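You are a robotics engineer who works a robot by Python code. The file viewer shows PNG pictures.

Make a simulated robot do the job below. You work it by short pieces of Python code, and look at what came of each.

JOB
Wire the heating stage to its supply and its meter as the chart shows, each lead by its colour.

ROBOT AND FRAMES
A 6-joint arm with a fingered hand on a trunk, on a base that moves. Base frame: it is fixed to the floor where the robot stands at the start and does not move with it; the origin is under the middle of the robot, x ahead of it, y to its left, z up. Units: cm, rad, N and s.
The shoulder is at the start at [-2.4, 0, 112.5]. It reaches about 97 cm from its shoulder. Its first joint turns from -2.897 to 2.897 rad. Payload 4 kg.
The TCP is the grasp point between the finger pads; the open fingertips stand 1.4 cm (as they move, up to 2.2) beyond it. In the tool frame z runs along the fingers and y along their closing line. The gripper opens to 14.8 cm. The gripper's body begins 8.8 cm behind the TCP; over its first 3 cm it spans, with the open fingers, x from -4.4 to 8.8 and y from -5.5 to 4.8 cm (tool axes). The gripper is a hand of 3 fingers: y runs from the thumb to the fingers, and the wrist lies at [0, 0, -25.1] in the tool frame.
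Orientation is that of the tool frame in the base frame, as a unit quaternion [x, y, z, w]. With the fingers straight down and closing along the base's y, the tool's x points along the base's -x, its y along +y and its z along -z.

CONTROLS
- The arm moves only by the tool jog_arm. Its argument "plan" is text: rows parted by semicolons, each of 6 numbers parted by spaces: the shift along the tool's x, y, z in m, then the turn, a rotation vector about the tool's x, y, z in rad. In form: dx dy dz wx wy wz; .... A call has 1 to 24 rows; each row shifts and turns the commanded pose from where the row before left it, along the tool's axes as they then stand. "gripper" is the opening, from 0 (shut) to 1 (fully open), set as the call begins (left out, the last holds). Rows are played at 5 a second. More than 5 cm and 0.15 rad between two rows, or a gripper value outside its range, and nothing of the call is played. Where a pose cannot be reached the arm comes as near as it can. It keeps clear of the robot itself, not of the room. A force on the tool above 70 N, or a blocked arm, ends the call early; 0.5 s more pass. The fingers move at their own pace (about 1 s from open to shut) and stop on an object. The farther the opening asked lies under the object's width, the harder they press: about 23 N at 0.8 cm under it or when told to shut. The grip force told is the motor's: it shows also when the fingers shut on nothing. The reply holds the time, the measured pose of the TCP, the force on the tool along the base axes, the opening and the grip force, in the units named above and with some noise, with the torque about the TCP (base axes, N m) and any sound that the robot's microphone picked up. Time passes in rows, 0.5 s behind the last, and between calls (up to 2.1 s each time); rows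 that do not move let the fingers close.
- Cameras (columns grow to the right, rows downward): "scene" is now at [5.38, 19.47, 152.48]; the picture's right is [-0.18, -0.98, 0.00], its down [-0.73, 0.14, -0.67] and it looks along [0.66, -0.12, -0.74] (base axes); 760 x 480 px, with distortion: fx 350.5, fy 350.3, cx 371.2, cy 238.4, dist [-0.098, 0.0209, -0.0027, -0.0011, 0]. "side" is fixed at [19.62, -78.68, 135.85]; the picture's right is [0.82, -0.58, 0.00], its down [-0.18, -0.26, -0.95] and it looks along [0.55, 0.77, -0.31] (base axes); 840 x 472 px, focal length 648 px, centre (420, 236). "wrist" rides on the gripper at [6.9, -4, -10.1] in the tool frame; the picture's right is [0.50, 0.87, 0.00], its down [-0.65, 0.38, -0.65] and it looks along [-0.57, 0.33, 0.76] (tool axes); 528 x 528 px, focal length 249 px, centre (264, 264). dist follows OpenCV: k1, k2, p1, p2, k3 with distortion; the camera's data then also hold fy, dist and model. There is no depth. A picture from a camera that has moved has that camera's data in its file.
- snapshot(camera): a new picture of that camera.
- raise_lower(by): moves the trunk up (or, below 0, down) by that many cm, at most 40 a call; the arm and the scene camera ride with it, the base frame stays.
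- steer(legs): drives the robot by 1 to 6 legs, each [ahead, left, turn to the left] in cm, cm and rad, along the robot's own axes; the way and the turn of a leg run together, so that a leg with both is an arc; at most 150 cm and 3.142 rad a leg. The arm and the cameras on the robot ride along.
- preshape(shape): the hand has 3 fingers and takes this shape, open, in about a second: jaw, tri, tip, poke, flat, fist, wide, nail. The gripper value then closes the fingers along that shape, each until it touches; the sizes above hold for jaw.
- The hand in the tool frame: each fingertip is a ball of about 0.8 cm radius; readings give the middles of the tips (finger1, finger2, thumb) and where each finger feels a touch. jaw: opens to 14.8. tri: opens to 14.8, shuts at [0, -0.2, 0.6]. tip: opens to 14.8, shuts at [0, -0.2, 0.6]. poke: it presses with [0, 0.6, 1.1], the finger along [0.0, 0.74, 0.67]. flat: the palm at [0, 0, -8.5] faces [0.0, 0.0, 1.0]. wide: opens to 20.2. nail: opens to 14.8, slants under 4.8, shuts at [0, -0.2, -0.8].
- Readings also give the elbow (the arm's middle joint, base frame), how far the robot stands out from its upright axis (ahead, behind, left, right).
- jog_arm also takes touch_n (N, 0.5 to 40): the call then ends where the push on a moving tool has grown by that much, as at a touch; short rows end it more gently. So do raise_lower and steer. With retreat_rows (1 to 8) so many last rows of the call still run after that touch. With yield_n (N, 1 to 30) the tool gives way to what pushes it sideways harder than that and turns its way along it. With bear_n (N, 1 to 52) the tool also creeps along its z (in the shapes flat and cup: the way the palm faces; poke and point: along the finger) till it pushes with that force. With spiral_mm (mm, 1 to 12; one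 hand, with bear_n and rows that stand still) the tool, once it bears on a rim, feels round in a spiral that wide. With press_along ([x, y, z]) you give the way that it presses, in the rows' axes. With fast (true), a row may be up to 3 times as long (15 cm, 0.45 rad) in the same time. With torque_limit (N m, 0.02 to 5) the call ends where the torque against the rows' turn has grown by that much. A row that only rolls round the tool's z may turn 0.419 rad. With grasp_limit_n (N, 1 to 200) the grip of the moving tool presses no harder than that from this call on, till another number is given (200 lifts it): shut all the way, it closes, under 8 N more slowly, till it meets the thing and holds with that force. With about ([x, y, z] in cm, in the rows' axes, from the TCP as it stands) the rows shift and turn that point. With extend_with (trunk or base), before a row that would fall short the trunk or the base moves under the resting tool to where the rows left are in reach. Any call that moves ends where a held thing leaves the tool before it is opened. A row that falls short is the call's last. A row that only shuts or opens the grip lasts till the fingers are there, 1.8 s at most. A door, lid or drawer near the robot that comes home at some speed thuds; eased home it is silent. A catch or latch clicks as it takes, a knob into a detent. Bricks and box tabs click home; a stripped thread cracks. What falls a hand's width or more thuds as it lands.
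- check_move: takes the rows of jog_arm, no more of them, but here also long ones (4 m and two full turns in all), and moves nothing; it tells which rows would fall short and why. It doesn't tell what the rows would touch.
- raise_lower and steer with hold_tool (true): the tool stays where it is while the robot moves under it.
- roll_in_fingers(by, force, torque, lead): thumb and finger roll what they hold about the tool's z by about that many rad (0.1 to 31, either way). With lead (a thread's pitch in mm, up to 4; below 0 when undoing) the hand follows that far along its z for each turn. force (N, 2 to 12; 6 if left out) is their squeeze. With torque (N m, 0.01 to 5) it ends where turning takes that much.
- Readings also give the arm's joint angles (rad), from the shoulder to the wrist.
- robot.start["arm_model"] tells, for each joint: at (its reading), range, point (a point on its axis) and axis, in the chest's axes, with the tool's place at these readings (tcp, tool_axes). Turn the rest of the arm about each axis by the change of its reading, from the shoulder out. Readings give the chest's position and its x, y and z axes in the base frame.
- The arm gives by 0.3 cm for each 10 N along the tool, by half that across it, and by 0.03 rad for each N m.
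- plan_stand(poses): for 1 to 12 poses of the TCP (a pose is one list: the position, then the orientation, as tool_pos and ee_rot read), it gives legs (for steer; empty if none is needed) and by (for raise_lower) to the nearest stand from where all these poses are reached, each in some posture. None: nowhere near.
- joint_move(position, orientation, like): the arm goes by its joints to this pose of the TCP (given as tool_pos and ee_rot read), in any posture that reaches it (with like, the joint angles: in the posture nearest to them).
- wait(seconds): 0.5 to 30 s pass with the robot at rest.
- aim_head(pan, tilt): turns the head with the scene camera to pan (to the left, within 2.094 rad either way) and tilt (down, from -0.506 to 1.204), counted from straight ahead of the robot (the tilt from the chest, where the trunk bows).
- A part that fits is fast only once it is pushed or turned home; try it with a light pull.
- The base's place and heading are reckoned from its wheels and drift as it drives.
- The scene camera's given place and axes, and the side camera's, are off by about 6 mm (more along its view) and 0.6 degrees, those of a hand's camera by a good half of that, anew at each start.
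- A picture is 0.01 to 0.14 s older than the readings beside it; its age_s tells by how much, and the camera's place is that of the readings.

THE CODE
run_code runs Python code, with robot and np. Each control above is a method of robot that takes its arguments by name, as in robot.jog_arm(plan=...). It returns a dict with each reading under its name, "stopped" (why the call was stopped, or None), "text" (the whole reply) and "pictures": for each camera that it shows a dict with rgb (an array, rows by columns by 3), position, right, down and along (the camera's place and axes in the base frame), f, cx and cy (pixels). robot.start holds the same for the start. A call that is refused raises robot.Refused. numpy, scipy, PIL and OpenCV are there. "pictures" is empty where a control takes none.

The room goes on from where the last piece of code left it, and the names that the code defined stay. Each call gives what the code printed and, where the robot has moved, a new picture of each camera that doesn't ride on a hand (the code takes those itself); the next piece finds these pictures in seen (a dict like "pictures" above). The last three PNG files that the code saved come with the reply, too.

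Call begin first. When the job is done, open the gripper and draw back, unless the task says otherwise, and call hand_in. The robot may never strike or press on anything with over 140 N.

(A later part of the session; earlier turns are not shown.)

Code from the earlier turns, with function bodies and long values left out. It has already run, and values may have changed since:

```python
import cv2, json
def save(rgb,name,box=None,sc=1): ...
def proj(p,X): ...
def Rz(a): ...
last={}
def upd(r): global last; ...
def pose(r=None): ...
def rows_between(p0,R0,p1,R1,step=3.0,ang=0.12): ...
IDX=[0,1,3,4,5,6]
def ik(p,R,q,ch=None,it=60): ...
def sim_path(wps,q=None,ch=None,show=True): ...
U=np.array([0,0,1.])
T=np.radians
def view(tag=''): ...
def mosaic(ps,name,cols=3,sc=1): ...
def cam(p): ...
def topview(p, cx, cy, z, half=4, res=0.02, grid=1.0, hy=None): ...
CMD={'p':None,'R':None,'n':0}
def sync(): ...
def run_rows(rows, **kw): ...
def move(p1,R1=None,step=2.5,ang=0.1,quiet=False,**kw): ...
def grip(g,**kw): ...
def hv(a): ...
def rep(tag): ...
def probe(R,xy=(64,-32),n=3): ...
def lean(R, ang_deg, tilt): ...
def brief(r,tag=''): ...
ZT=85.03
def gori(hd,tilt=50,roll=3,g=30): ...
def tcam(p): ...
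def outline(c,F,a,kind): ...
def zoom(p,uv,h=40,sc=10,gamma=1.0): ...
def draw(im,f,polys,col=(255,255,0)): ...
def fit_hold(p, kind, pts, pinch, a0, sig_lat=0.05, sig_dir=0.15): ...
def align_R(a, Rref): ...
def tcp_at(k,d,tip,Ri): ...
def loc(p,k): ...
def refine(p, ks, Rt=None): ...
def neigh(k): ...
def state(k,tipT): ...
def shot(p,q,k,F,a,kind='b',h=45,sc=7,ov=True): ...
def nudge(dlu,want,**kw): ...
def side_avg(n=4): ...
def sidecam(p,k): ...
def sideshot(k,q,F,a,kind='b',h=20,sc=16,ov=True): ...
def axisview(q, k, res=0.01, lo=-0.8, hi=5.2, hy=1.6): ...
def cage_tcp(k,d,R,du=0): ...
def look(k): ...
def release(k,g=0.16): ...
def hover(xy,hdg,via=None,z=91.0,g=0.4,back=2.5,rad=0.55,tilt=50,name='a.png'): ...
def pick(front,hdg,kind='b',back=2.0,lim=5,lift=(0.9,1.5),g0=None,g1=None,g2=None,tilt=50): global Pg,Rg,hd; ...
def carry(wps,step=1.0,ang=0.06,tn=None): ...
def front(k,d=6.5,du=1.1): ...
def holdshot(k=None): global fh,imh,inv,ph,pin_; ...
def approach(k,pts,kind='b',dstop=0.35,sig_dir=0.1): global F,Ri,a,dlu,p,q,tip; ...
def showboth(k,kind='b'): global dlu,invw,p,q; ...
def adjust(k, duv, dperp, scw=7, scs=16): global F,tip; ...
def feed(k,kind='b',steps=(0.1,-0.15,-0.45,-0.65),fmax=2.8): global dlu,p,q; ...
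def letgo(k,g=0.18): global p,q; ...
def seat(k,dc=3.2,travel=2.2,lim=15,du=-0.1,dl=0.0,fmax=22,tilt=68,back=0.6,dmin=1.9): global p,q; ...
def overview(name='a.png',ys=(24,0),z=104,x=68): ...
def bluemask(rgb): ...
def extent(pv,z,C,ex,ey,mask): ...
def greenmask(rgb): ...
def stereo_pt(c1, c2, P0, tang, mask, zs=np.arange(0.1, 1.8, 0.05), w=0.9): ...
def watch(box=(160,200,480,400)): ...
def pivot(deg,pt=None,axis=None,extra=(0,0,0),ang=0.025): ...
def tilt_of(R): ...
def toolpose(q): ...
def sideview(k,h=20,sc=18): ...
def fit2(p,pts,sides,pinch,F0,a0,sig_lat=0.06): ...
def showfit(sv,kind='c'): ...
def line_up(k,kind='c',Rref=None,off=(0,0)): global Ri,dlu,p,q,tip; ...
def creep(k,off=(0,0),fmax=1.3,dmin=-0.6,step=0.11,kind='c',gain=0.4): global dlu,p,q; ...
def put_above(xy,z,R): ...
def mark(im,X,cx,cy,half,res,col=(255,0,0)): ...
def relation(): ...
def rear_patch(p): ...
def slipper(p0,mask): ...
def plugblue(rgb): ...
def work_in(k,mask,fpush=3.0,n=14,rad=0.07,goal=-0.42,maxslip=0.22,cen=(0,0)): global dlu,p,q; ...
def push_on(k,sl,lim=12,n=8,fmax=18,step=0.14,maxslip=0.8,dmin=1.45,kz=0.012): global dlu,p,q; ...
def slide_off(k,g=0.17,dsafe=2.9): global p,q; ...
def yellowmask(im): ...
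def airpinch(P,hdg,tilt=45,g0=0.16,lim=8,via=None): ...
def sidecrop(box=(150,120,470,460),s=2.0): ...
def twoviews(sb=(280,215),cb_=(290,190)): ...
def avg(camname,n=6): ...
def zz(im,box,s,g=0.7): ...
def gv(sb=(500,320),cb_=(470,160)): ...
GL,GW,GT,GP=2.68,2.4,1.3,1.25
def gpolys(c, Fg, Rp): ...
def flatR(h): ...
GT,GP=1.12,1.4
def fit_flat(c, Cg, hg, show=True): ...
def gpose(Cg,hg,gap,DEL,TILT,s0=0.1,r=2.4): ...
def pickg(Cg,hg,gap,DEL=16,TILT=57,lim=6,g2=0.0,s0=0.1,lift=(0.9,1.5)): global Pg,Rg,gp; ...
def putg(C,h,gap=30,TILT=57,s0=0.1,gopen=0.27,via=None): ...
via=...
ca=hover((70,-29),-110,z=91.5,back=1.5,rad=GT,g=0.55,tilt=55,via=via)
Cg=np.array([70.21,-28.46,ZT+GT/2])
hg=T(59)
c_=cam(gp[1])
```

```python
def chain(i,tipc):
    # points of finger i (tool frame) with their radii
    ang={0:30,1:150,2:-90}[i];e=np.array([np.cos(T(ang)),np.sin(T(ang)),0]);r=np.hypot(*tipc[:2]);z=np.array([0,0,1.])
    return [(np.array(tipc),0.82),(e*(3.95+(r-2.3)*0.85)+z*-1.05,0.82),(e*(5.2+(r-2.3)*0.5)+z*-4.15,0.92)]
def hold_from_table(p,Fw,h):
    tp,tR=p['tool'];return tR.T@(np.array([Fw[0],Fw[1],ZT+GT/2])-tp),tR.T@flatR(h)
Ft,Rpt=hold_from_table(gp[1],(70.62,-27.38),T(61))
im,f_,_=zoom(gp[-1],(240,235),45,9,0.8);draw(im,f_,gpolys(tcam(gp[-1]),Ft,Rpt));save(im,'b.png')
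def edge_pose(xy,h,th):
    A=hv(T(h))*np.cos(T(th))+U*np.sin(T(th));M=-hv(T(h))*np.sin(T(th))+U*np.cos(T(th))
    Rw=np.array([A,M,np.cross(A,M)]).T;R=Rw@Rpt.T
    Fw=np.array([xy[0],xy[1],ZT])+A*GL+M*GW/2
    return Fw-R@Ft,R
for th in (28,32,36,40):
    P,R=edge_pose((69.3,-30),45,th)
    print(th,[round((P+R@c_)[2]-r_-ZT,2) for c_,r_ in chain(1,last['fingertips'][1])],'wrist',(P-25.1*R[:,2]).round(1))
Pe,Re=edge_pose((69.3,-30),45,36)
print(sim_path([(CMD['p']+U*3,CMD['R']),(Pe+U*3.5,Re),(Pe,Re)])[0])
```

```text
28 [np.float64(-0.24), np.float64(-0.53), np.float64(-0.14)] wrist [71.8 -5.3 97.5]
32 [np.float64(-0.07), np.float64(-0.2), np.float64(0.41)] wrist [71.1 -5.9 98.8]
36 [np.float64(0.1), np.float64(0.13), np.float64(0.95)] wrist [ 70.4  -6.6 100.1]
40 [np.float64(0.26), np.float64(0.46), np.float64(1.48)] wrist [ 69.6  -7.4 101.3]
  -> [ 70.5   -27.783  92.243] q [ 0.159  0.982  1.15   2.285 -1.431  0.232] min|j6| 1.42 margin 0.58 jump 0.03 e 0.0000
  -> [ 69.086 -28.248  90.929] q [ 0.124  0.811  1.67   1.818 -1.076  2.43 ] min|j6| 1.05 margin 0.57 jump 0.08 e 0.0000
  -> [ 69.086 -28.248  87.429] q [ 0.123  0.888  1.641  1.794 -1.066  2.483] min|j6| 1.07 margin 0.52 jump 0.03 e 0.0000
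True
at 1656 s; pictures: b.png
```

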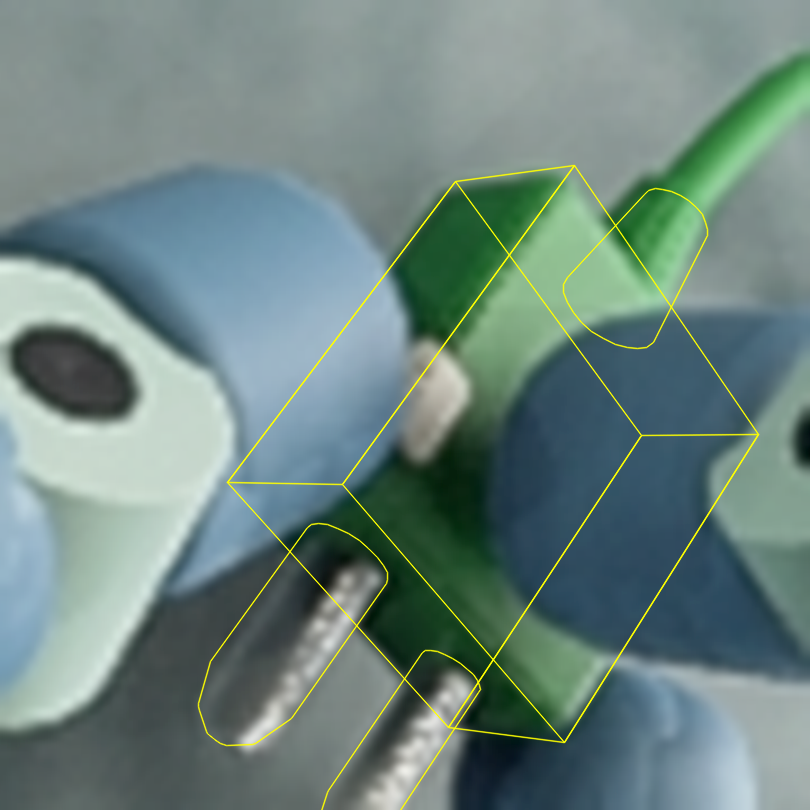

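```python
Pe,Re=edge_pose((69.3,-30),45,37)
carry([(CMD['p']+U*3,CMD['R']),(Pe+U*3.5,Re),(Pe+U*0.8,Re)],step=0.8,ang=0.06)
def gside(X,h=25,sc=14,ov=None,n=4,k_='nA'):
    sd=sidecam(avg('side',n),k_);im,f_,iv=zoom(sd,proj(sd,X),h,sc,0.8)
    if ov is not None:
        tp,tR=pose();draw(im,f_,gpolys(sd,tp+tR@ov[0],tR@ov[1]))
    return im
def gwrist(ov=None,cen=(240,235),h=50,sc=7):
    p_=view();im,f_,_=zoom(p_,cen,h,sc,0.8)
    if ov is not None: draw(im,f_,gpolys(tcam(p_),*ov))
    return im
mosaic([gside(np.array([70,-29.3,87.3]),ov=(Ft,Rpt)),gwrist((Ft,Rpt))],'a.png',2)
```

```text
-> [ 70.5   -27.783  92.243] q [ 0.159  0.982  1.15   2.285 -1.431  0.232] min|j6| 1.42 margin 0.58 jump 0.03 e 0.0000
  -> [ 69.057 -28.278  90.948] q [ 0.128  0.803  1.679  1.819 -1.06   2.438] min|j6| 1.04 margin 0.56 jump 0.08 e 0.0000
  -> [ 69.057 -28.278  88.248] q [ 0.127  0.861  1.658  1.798 -1.052  2.48 ] min|j6| 1.05 margin 0.52 jump 0.03 e 0.0000
err 0.16/0.002 p [70.44, -27.64, 92.21] F [0.5, 0.4, -1.0] op 1.91 ff 2.6  {'touch': [None, [-1.58, 0.73, 0.62], [-0.33, -1.55, 0.6]]}
err 0.08/0.008 p [69.05, -28.2, 90.96] F [-0.6, -0.5, 1.1] op 1.92 ff 2.6  {'touch': [None, [-1.58, 0.74, 0.63], [-0.27, -1.44, 0.65]]}
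err 0.11/0.005 p [69.04, -28.32, 88.15] F [-0.7, 0.0, -0.2] op 1.96 ff 2.7  {'touch': [None, [-1.59, 0.68, 0.61], [-0.38, -1.53, 0.54]]}
at 1666 s; pictures: scene, side, a.png
```

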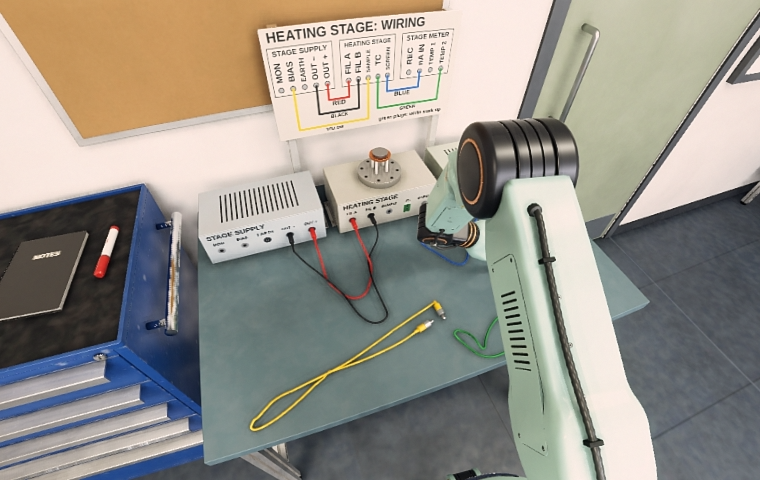

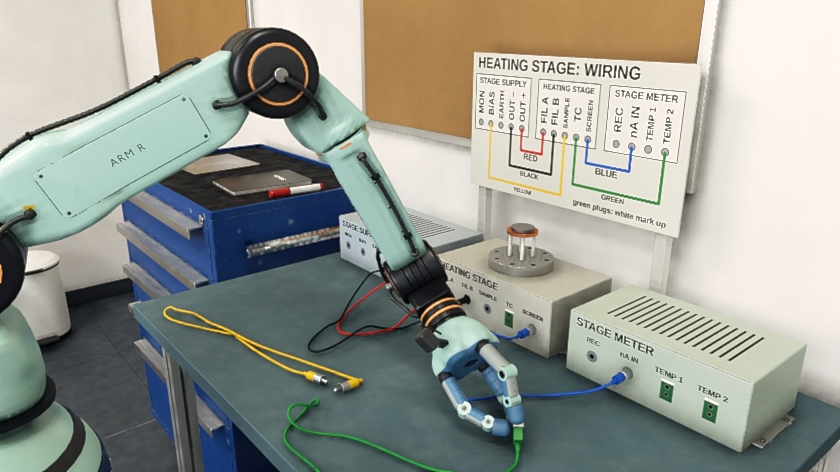

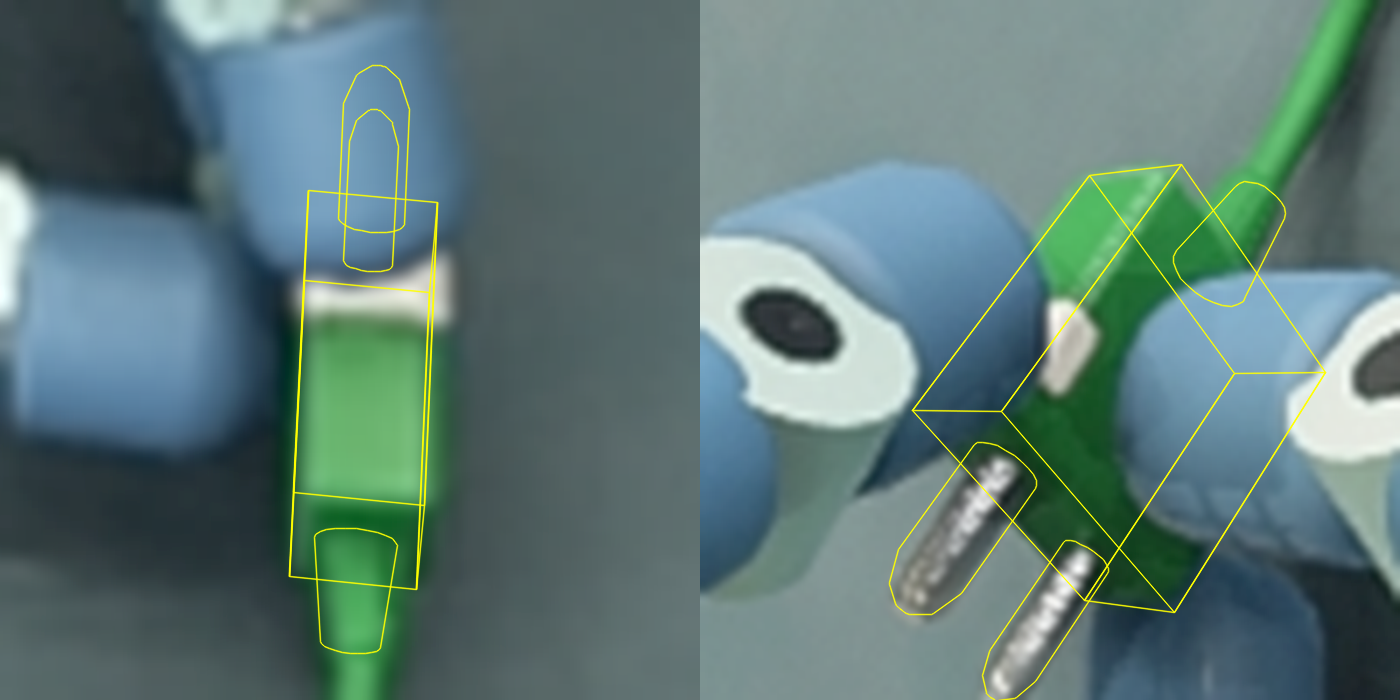

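```python
r=move(Pe-U*0.15,Re,step=0.12,touch_n=1.5);rep('down')
X_=np.array([70,-29.3,87.0]);ims=[gside(X_,n=2)]
run_rows(rows_between(CMD['p'],CMD['R'],CMD['p']+U*0.25,CMD['R'],0.3)+[[0]*6]*2,gripper=0.235,grasp_limit_n=200);rep('open')
ims.append(gside(X_,n=2));ims.append(gwrist())
run_rows(rows_between(CMD['p'],CMD['R'],CMD['p']+hv(T(45))*4.5,CMD['R'],2.3));rep('out')
ims.append(gside(X_,n=2));mosaic(ims,'a.png',2)
```

```text
err 0.17/0.006 p [69.13, -28.31, 87.45] F [0.0, -0.2, 0.5] op 1.95 ff 3.2 STOP:stopped in row 8: the force on the tool changed by as much as was asked {'touch': [None, [-1.5, 0.63, 0.46], [-0.3, -1.47, 0.56]]}
down z 87.45 op 2.02 ff 3.1 F [0.27, 0.08, 0.62] 
    tips [[0.32, 0.2, 0.49], [-1.9, 1.2, 0.64], [0.03, -2.08, 0.59]] 
    touch [None, [-1.59, 0.63, 0.53], [-0.24, -1.51, 0.6]] 
    W [None, [70.66, -28.45, 86.52], [69.43, -29.61, 88.41]] tipz [87.049 85.957 88.92 ]
open z 87.69 op 3.56 ff 0.1 F [0.18, 0.11, -0.01] 
    tips [[2.12, 1.16, 0.55], [-2.15, 1.25, 0.58], [0.05, -2.47, 0.63]] 
    touch None 
    W [None, None, None] tipz [86.571 86.168 89.468]
out z 87.64 op 3.56 ff 0.1 F [-0.08, -0.13, 0.05] 
    tips [[2.12, 1.16, 0.55], [-2.15, 1.25, 0.58], [0.05, -2.47, 0.63]] 
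    touch None 
    W [None, None, None] tipz [86.521 86.118 89.418]
at 1672 s; pictures: scene, side, a.png
```

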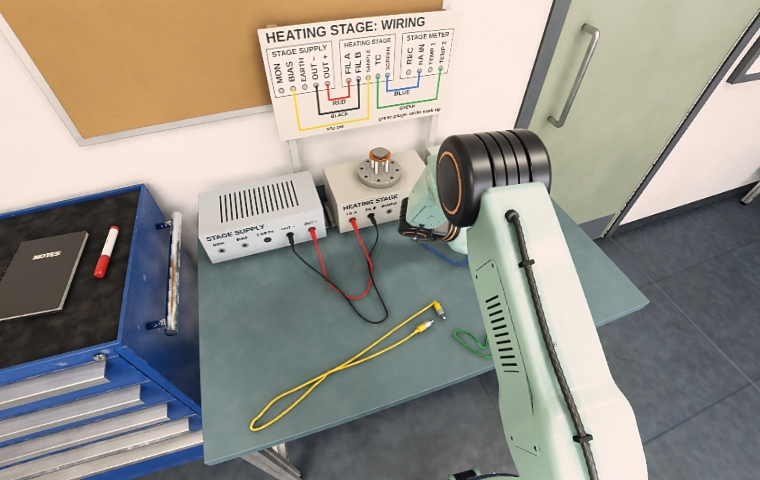

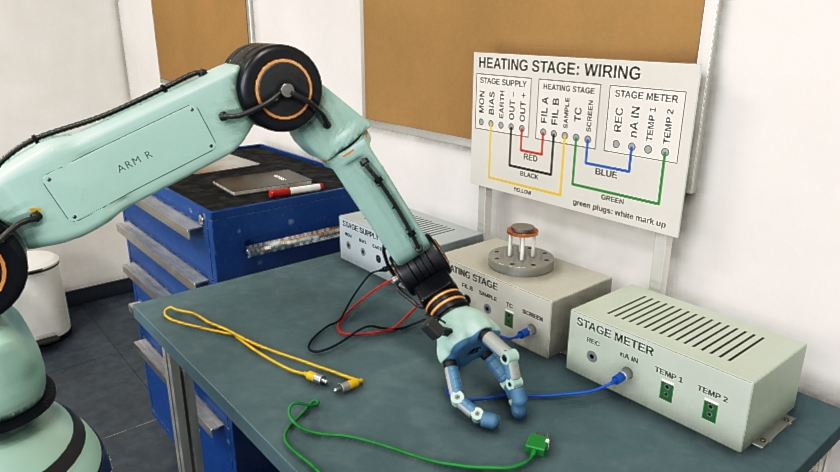

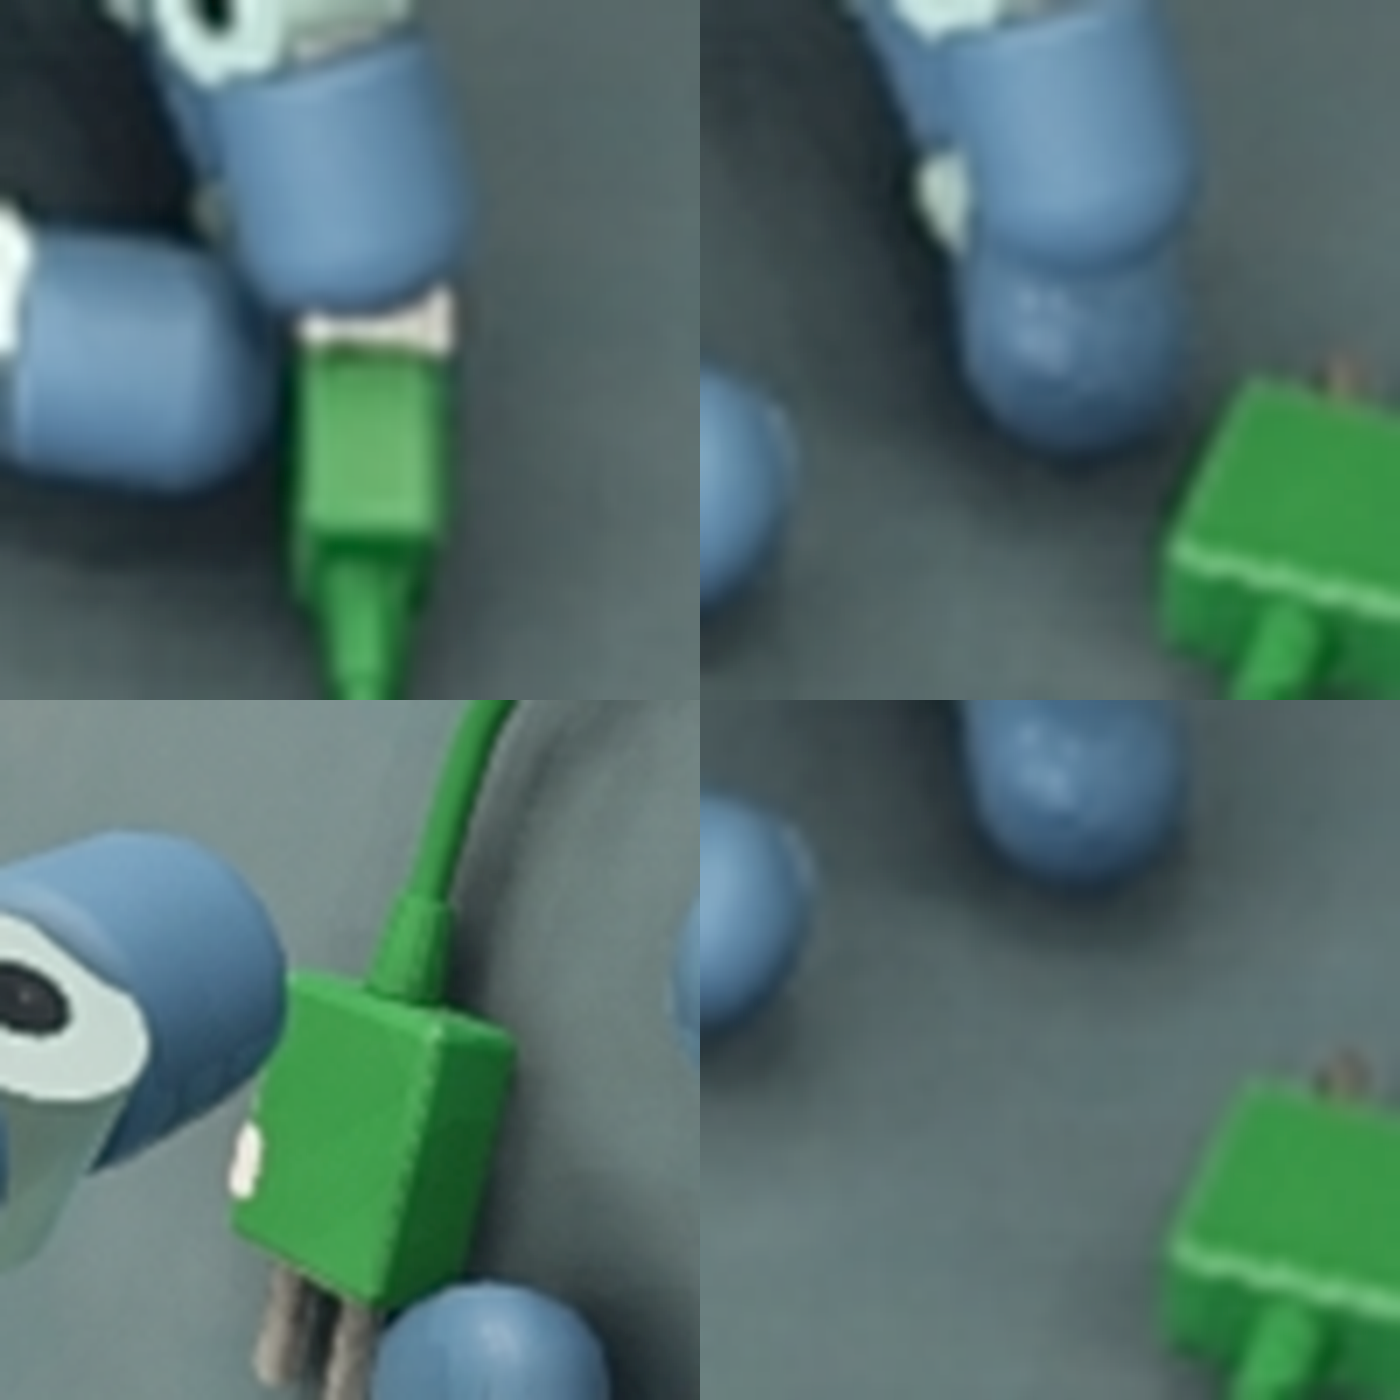

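```python
move(CMD['p']+U*9,step=1.0,quiet=True)
move(np.array([70,-22,99.]),gori(T(-80),55,0),quiet=True)
ims=[]
for sh in ('flat','tip'):
    upd(robot.preshape(shape=sh));sync();print(sh,last['fingertips'],last['opening'])
    for g_ in (0.6,0.2):
        run_rows([[0]*6]*2,gripper=g_);print('  ',g_,last['fingertips'],last['opening'])
    sd=avg('side',2);u=proj(sd,pose()[0]-pose()[1][:,2]*4);ims.append(zz(sd['rgb'],(int(u[0])-70,int(u[1])-70,int(u[0])+70,int(u[1])+70),4.5,0.8))
upd(robot.preshape(shape='jaw'));sync();run_rows([[0]*6]*2,gripper=0.2);print(last['fingertips'])
sd=avg('side',2);ims.append(zz(sd['rgb'],(int(u[0])-70,int(u[1])-70,int(u[0])+70,int(u[1])+70),4.5,0.8))
mosaic(ims,'a.png',3)
```

```text
flat [[1.41, 1.28, 1.54], [-1.49, 0.88, 1.49], [-0.01, 2.96, -0.77]] 14.21
   0.6 [[1.24, 1.22, 1.53], [-1.51, 0.8, 1.57], [0.0, 3.36, -1.14]] 0.01
   0.2 [[1.24, 1.22, 1.53], [-1.51, 0.8, 1.57], [0.0, 3.36, -1.14]] 0.01
tip [[7.05, 3.98, 0.72], [-6.77, 3.89, 0.77], [-0.01, -7.98, 0.72]] 14.67
   0.6 [[4.49, 2.65, 0.55], [-4.52, 2.62, 0.65], [0.0, -5.26, 0.61]] 8.88
   0.2 [[1.84, 1.06, 0.61], [-1.96, 1.08, 0.6], [0.03, -2.16, 0.6]] 2.98
[[1.81, 1.02, 0.55], [-1.83, 1.0, 0.62], [-0.08, -2.22, 0.61]]
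at 1699 s; pictures: scene, side, a.png
```

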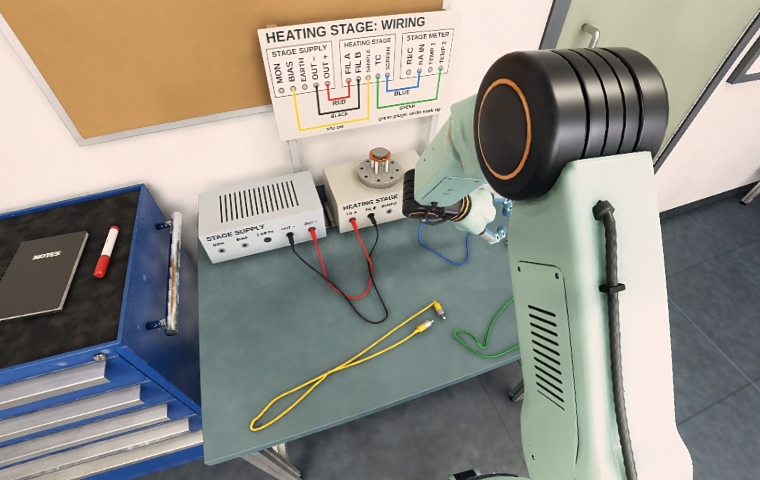

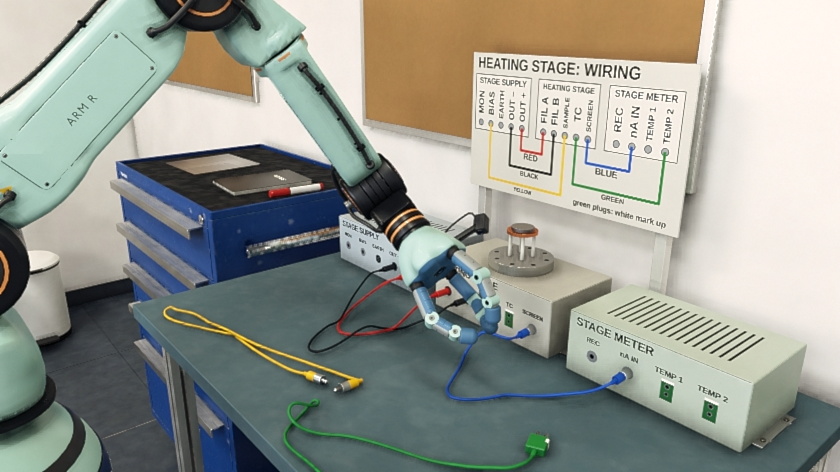

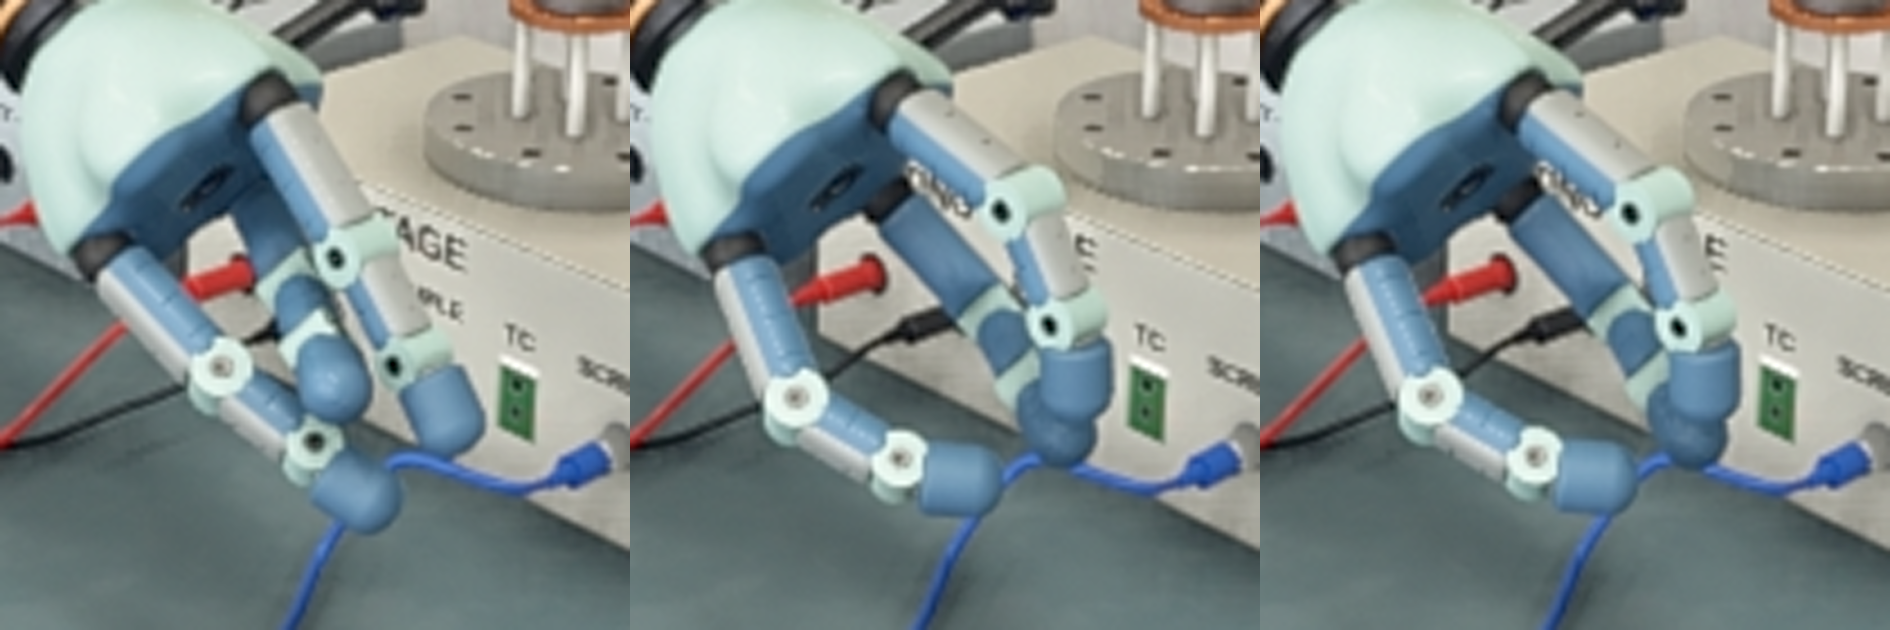

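```python
via=[(np.array([66,-26,98.]),gori(T(-50),55,0)),(np.array([60,-36,97.]),gori(T(-20),55,0))]
ca=hover((56.5,-35),0,z=91.5,back=1.5,rad=GT,g=0.55,tilt=55,via=via)
if ca is not None: save(topview(ca,53,-38,ZT,10,0.022),'b.png')
for y_ in (-36,-42,-47):
  for hh in (-25,-15,0):
    R=gori(T(hh),90,90);P=np.array([45.3,y_,85.7]);q_,e_=ik(P,R,np.array([0.9,0.8,0,2.0,-1.2,-1.3,2.8]),None);print(y_,hh,q_[IDX].round(2),round(e_,4))
```

```text
-> [ 66. -26.  98.] q [ 0.287  0.375  2.293  0.777 -0.666  0.787] min|j6| 0.67 margin 0.27 jump 0.15 e 0.0000
  -> [ 60. -36.  97.] q [ 0.899  0.452  2.279 -0.773 -0.762  1.419] min|j6| 0.65 margin 0.20 jump 0.18 e 0.0000
  -> [ 55.  -35.   95.5] q [ 1.126  0.55   2.196 -1.387 -0.976  1.547] min|j6| 0.80 margin 0.29 jump 0.12 e 0.0000
  -> [ 55.  -35.   91.5] q [ 1.114  0.656  2.18  -1.317 -0.991  1.44 ] min|j6| 0.98 margin 0.37 jump 0.04 e 0.0000
 p [54.99, -35.12, 91.31] F [-0.5, 0.5, 0.9] op 8.1 ff 0.1  
-36 -25 [ 1.25  1.28  2.27 -0.89 -1.96  2.36] 0.0
-36 -15 [ 1.34  1.26  2.18 -1.13 -1.83  2.38] 0.0
-36 0 [ 1.4   1.24  2.01 -1.42 -1.72  2.51] 0.0
-42 -25 [ 1.31  1.24  2.13 -0.9  -1.84  2.5 ] 0.0
-42 -15 [ 1.38  1.24  2.02 -1.13 -1.75  2.54] 0.0
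-42 0 [ 1.43  1.26  1.83 -1.42 -1.7   2.67] 0.0
-47 -25 [ 1.34  1.24  1.99 -0.91 -1.74  2.61] 0.0
-47 -15 [ 1.4   1.25  1.88 -1.13 -1.69  2.67] 0.0
-47 0 [ 1.44  1.29  1.66 -1.42 -1.68  2.81] 0.0
at 1705 s; pictures: scene, side, a.png, b.png
```

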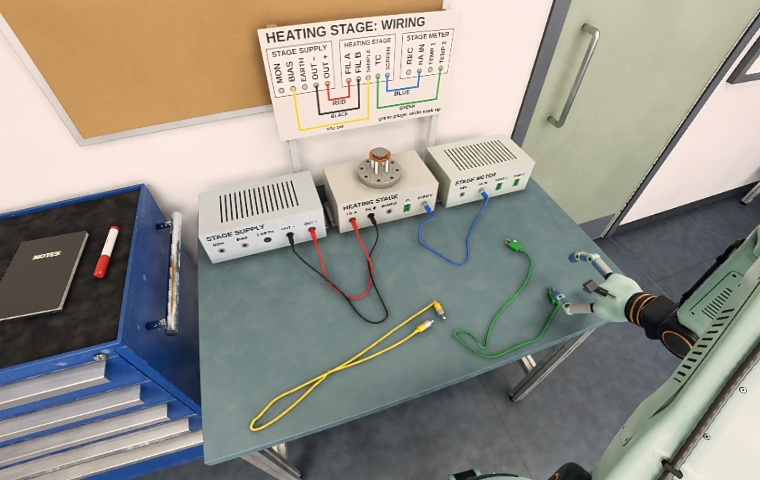

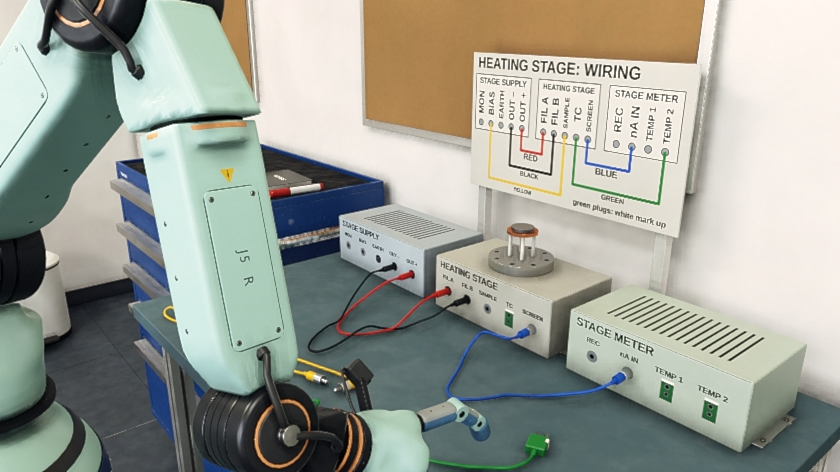

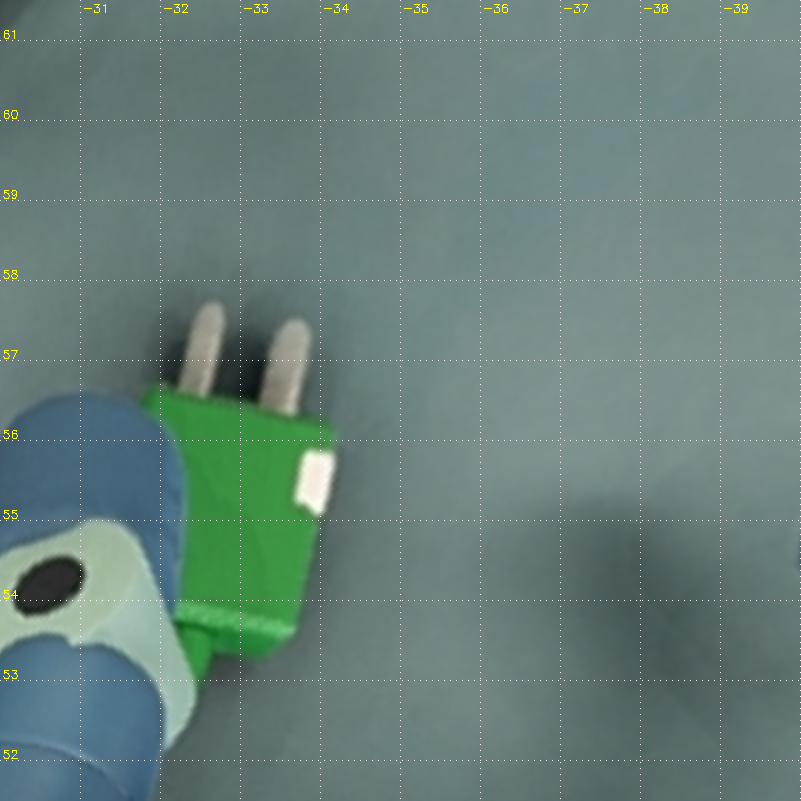

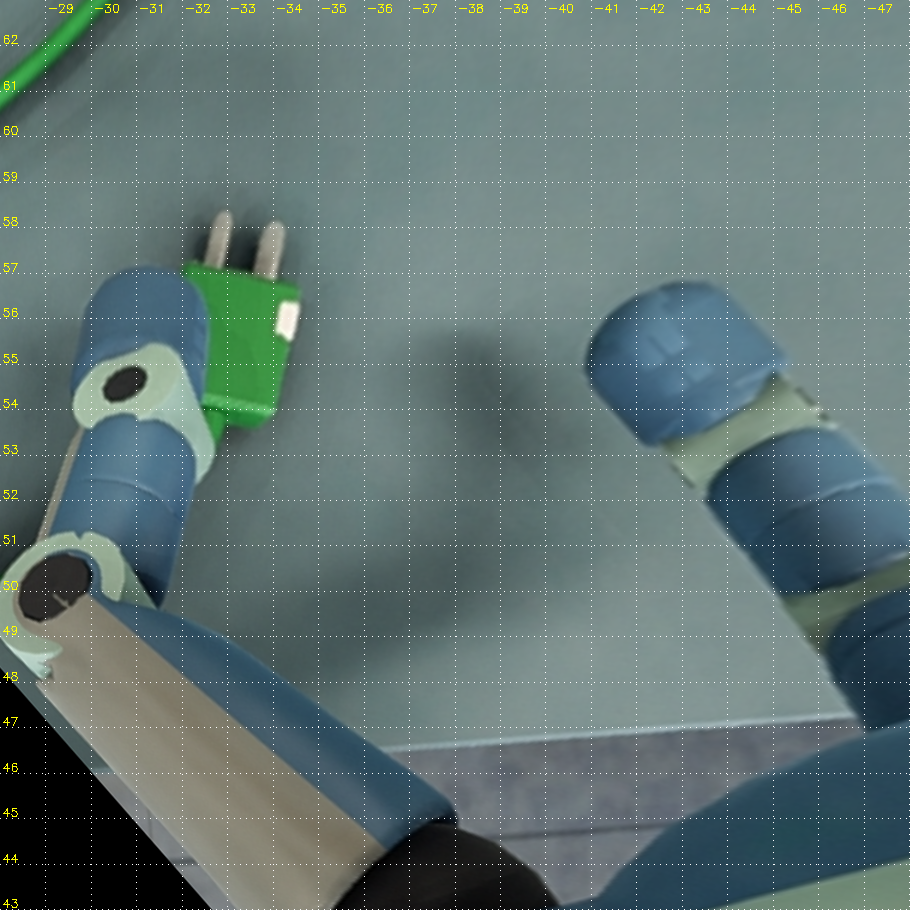

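```python
def xe(y): return 46.48+0.0725*(-36.5-y)
Cg=np.array([55.15,-32.8,ZT+GT/2]);hg=T(-12.5)
pickg(Cg,hg,30,DEL=0,TILT=55,lim=6,g2=0.001,s0=0.2,lift=(0.8,))
c_=cam(gp[1]);save(topview(c_,55.2,-32.8,ZT+GT,3,0.01),'a.png')
```

```text
-> [ 55.187 -32.808  90.178] q [ 0.995  0.631  2.367 -0.855 -0.992  1.202] min|j6| 0.98 margin 0.20 jump 0.12 e 0.0000
  -> [ 55.187 -32.808  87.178] q [ 0.985  0.724  2.341 -0.814 -1.037  1.142] min|j6| 1.01 margin 0.21 jump 0.03 e 0.0000
err 0.07/0.002 p [55.24, -32.76, 88.02] F [0.5, 0.4, 0.3] op 4.32 ff 0.2  
down z 87.41 op 4.21 ff 0.1 F [-0.26, -0.01, 3.52] 
    tips [[2.58, 1.52, 0.59], [-2.44, 1.5, 0.6], [0.04, -2.75, 0.61]] 
    touch [None, None, [-0.53, -3.14, 1.47]] 
    W [None, None, [55.76, -30.33, 84.91]] tipz [89.524 85.943 85.969]
down z 87.26 op 3.69 ff 0.0 F [-0.43, -0.18, 1.64] 
    tips [[2.28, 1.27, 0.66], [-2.32, 1.29, 0.59], [0.0, -2.58, 0.63]] 
    touch [None, None, [-0.46, -2.8, 1.46]] 
    W [None, None, [55.82, -30.73, 84.95]] tipz [89.017 85.804 85.843]
closed z 87.04 op 2.03 ff 5.1 F [0.24, 0.44, 3.99] 
    tips [[0.03, 0.0, 0.17], [-1.85, 1.22, 0.61], [0.02, -1.89, 0.44]] 
    touch [[-0.3, -0.02, 0.93], [-1.52, 0.73, 0.54], [-0.29, -1.73, 0.94]] 
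    W [[55.78, -32.98, 86.29], [54.81, -34.06, 85.95], [55.63, -31.43, 85.59]] tipz [86.964 85.874 86.03 ]
lift z 87.63 op 2.12 ff 2.8 F [0.46, -0.06, 0.31] 
    tips [[0.28, 0.21, 0.46], [-1.9, 1.15, 0.46], [-0.04, -2.14, 0.67]] 
    touch [None, [-1.57, 0.58, 0.49], [-0.3, -1.62, 0.52]] 
    W [None, [54.63, -34.0, 86.47], [55.2, -31.53, 86.46]] tipz [87.651 86.487 86.343]
at 1720 s; pictures: scene, side, b.png, a.png
```

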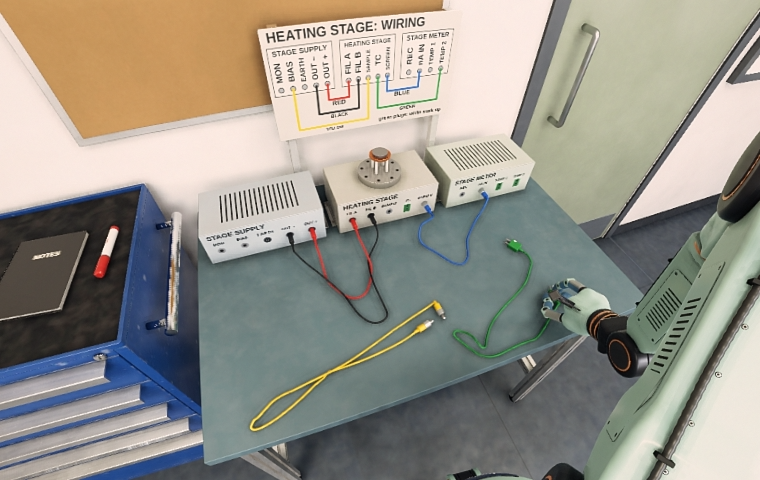

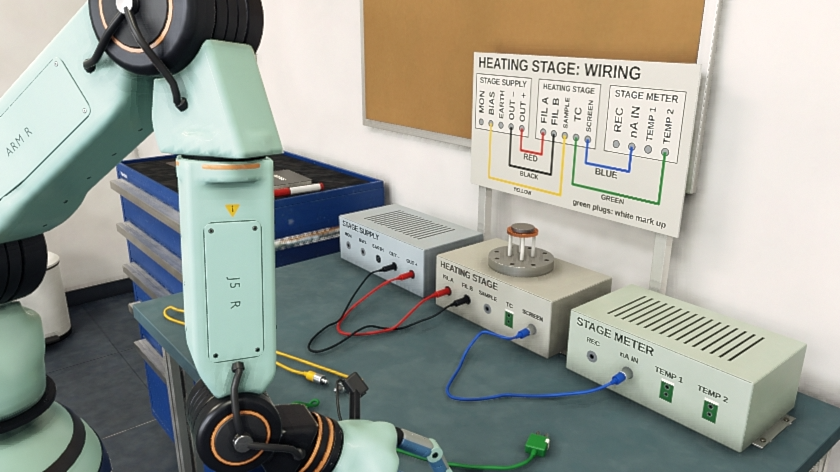

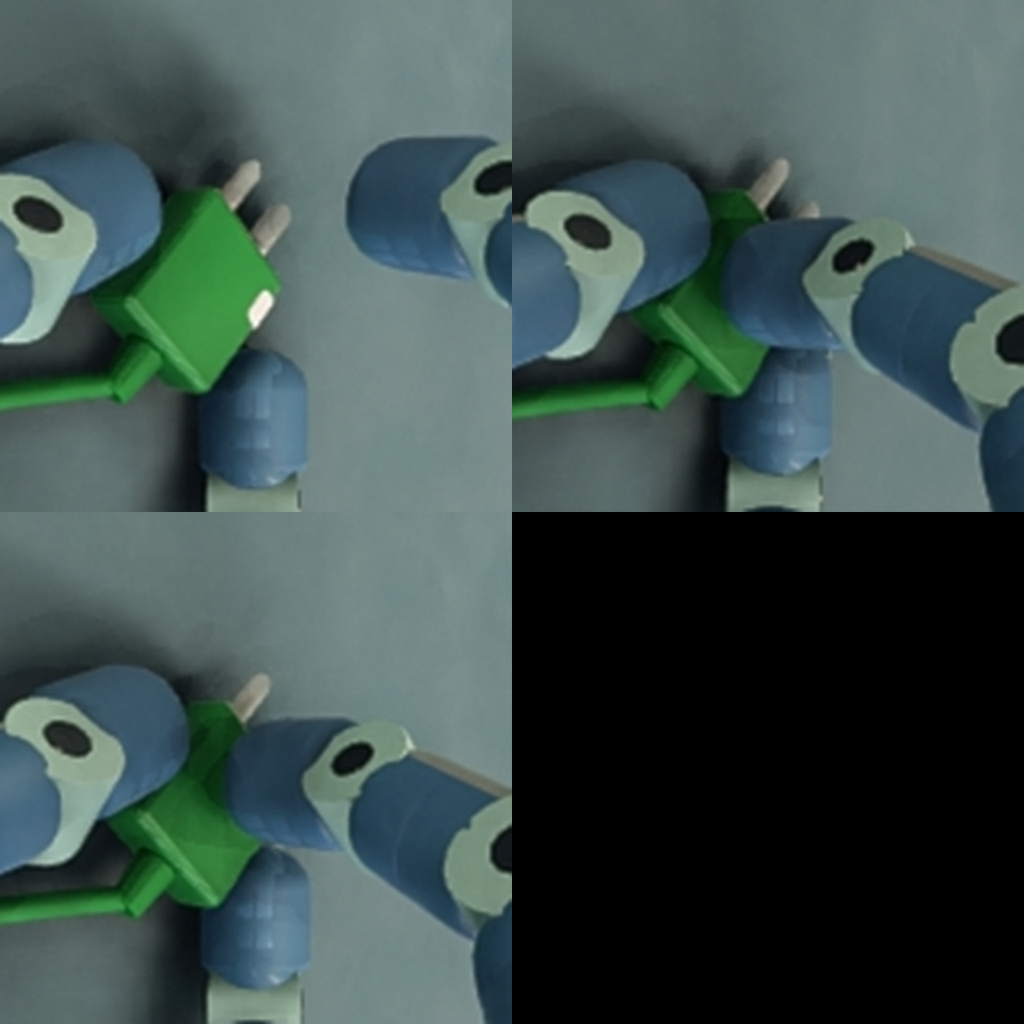

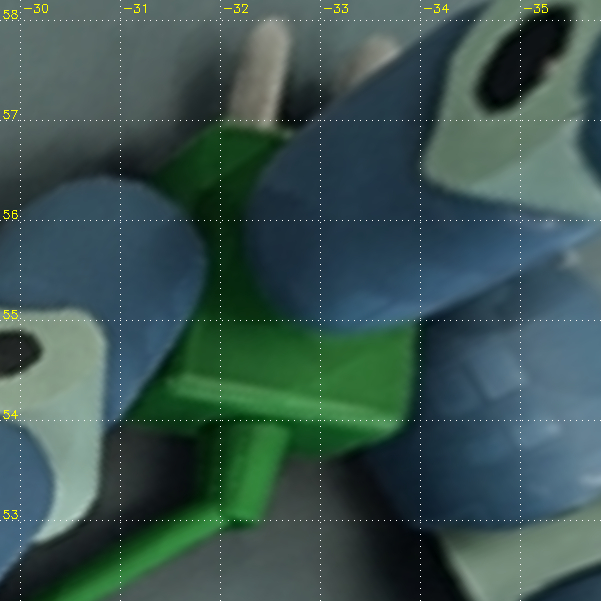

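```python
Ft,Rpt=hold_from_table(gp[1],(56.76,-33.18),T(-10.7))
def flat_pose(C,h):
    Rw=flatR(T(h));R=Rw@Rpt.T
    return np.array([C[0],C[1],ZT+GT/2])+Rw[:,0]*GL/2-R@Ft,R
ye=-46.0
Cp=np.array([xe(ye)+0.36,ye])
Pp,Rp_=flat_pose(Cp,-33)
P1,R1=flat_pose((60,-48),-33)
carry([(CMD['p']+U*1.0,CMD['R']),(P1+U*1.5,R1),(Pp+U*0.6,Rp_)],step=0.9)
p=view();c_=dict(cam(p));tp,tR=p['tool']
im=topview(c_,47.5,-46,ZT,5,0.0125)
fmap=lambda X:np.array([(-46+5-X[1])/0.0125,(47.5+5-X[0])/0.0125])
cv2.line(im,tuple(fmap((xe(-41),-41)).astype(int)),tuple(fmap((xe(-51),-51)).astype(int)),(255,0,0),1)
im2,f_,_=zoom(p,(235,240),57,7,0.8);draw(im2,f_,gpolys(tcam(p),Ft,Rpt));mosaic([im[:798,:798],im2],'a.png',2)
```

```text
-> [ 55.16  -32.76   88.745] q [ 0.99   0.676  2.357 -0.835 -1.016  1.171] min|j6| 1.02 margin 0.21 jump 0.02 e 0.0000
  -> [ 59.868 -47.707  88.52 ] q [ 0.938  0.76   2.009 -0.504 -0.733  1.337] min|j6| 0.73 margin 0.23 jump 0.04 e 0.0000
  -> [ 47.397 -45.707  87.62 ] q [ 1.175  0.748  2.253 -0.667 -0.959  1.234] min|j6| 0.76 margin 0.31 jump 0.03 e 0.0000
err 0.16/0.000 p [55.2, -32.85, 88.62] F [0.9, -0.1, -0.3] op 2.12 ff 3.2  {'touch': [None, [-1.64, 0.64, 0.49], [-0.28, -1.71, 0.56]]}
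err 0.15/0.005 p [60.0, -47.72, 88.46] F [0.2, 0.2, -0.9] op 2.12 ff 3.3  {'touch': [None, [-1.5, 0.56, 0.59], [-0.33, -1.51, 0.58]]}
err 0.12/0.005 p [47.51, -45.74, 87.58] F [-0.1, 0.5, -0.5] op 2.12 ff 2.8  {'touch': [None, [-1.54, 0.62, 0.61], [-0.26, -1.56, 0.5]]}
at 1728 s; pictures: scene, side, a.png
```

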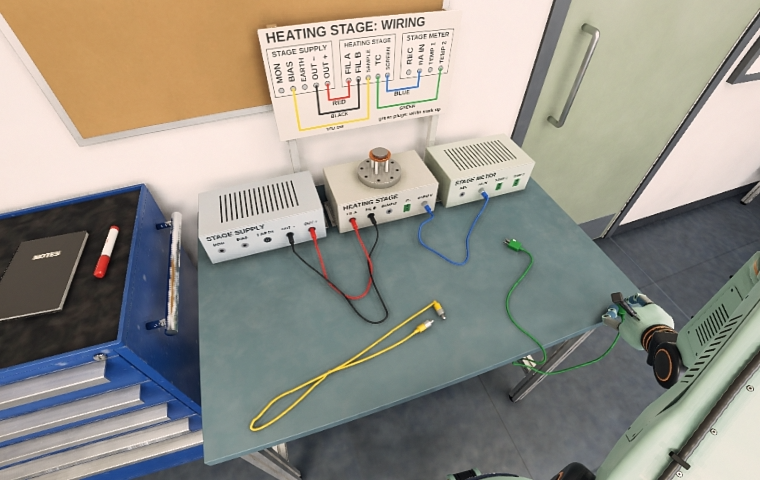

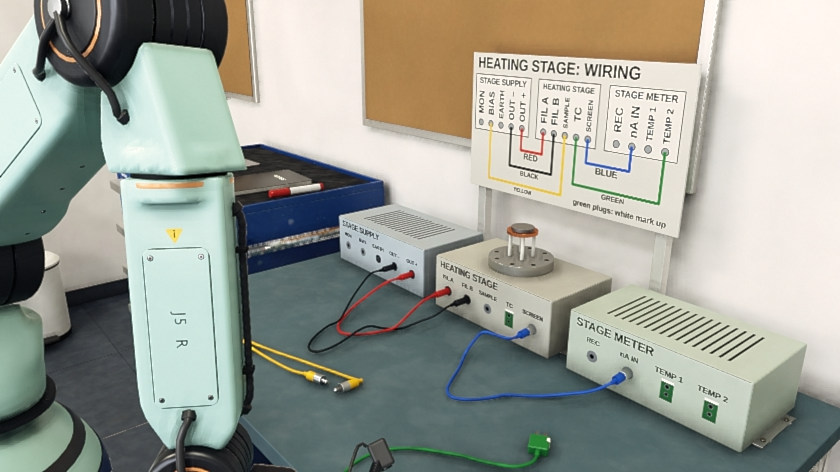

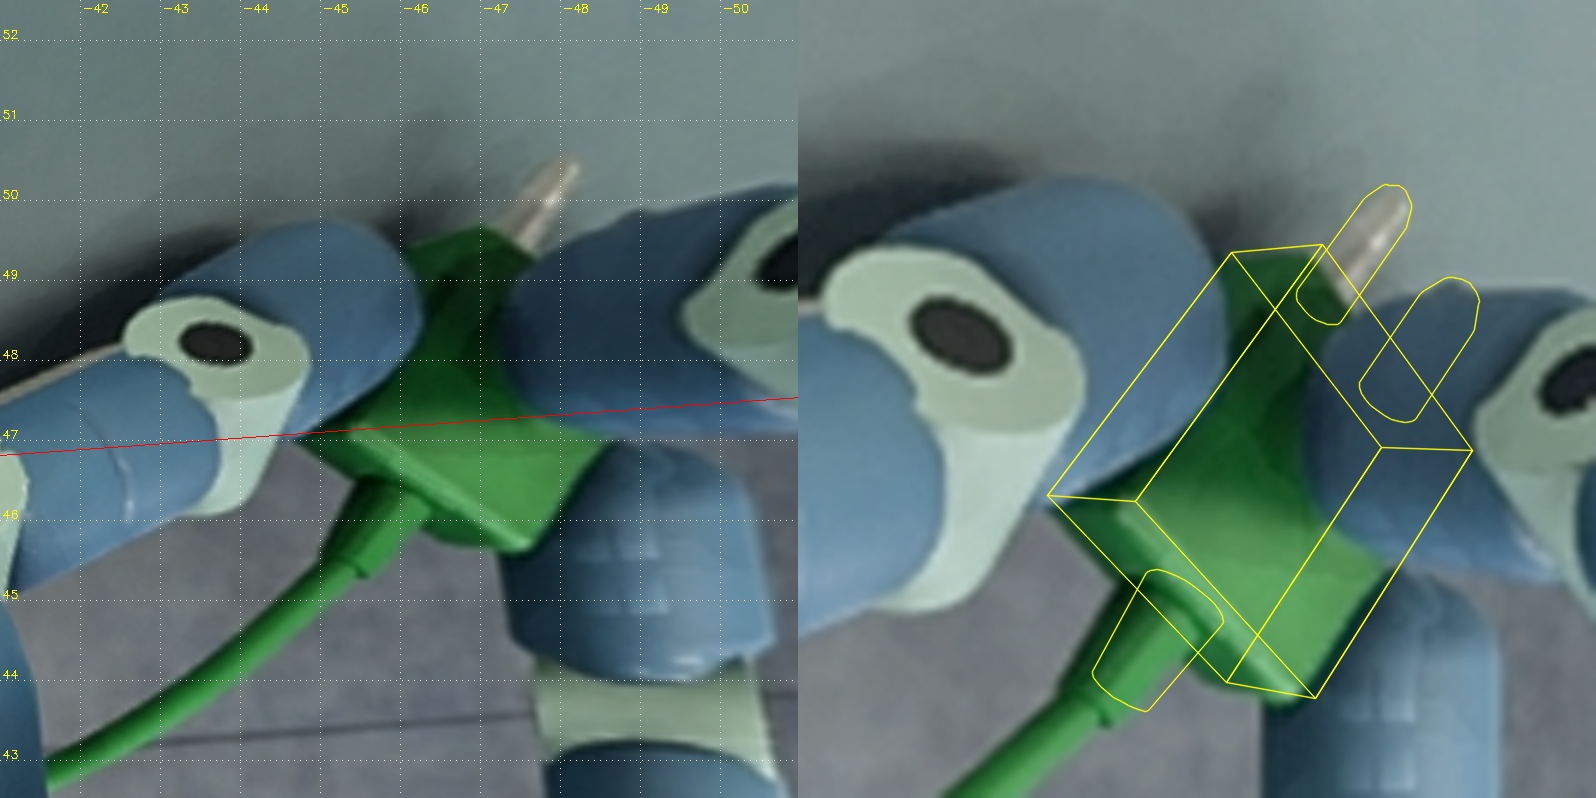

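```python
Rc=Rp_
wps=[(np.array([50,-45,92.]),Rc),(np.array([62,-38,102.]),Rc),(np.array([68,-15,112.]),Rz(T(-15))@Rc),(np.array([68,3,122.]),Rz(T(-15))@Rc),(np.array([68,3,108.]),Rz(T(-10))@Rc)]
ok,_=sim_path(wps)
if ok:
    for P_,R_ in wps: r=move(P_,R_,step=1.2,ang=0.06,quiet=True)
    print(last.get('touch'))
```

```text
-> [ 50. -45.  92.] q [ 1.118  0.615  2.273 -0.657 -0.863  1.31 ] min|j6| 0.86 margin 0.29 jump 0.03 e 0.0000
  -> [ 62. -38. 102.] q [ 0.777  0.324  2.241 -0.39  -0.518  1.373] min|j6| 0.52 margin 0.27 jump 0.03 e 0.0000
  -> [ 68. -15. 112.] q [-0.018  0.049  2.197  1.602 -0.69   0.047] min|j6| 0.41 margin 0.24 jump 0.14 e 0.0000
  -> [ 68.   3. 122.] q [-0.506  0.028  1.91   2.001 -1.174 -0.196] min|j6| 0.72 margin 0.38 jump 0.05 e 0.0000
  -> [ 68.   3. 108.] q [-0.471  0.198  2.15   1.724 -0.961  0.215] min|j6| 0.96 margin 0.42 jump 0.05 e 0.0000
[None, [-1.57, 0.56, 0.63], [-0.28, -1.6, 0.55]]
at 1745 s; pictures: scene, side
```

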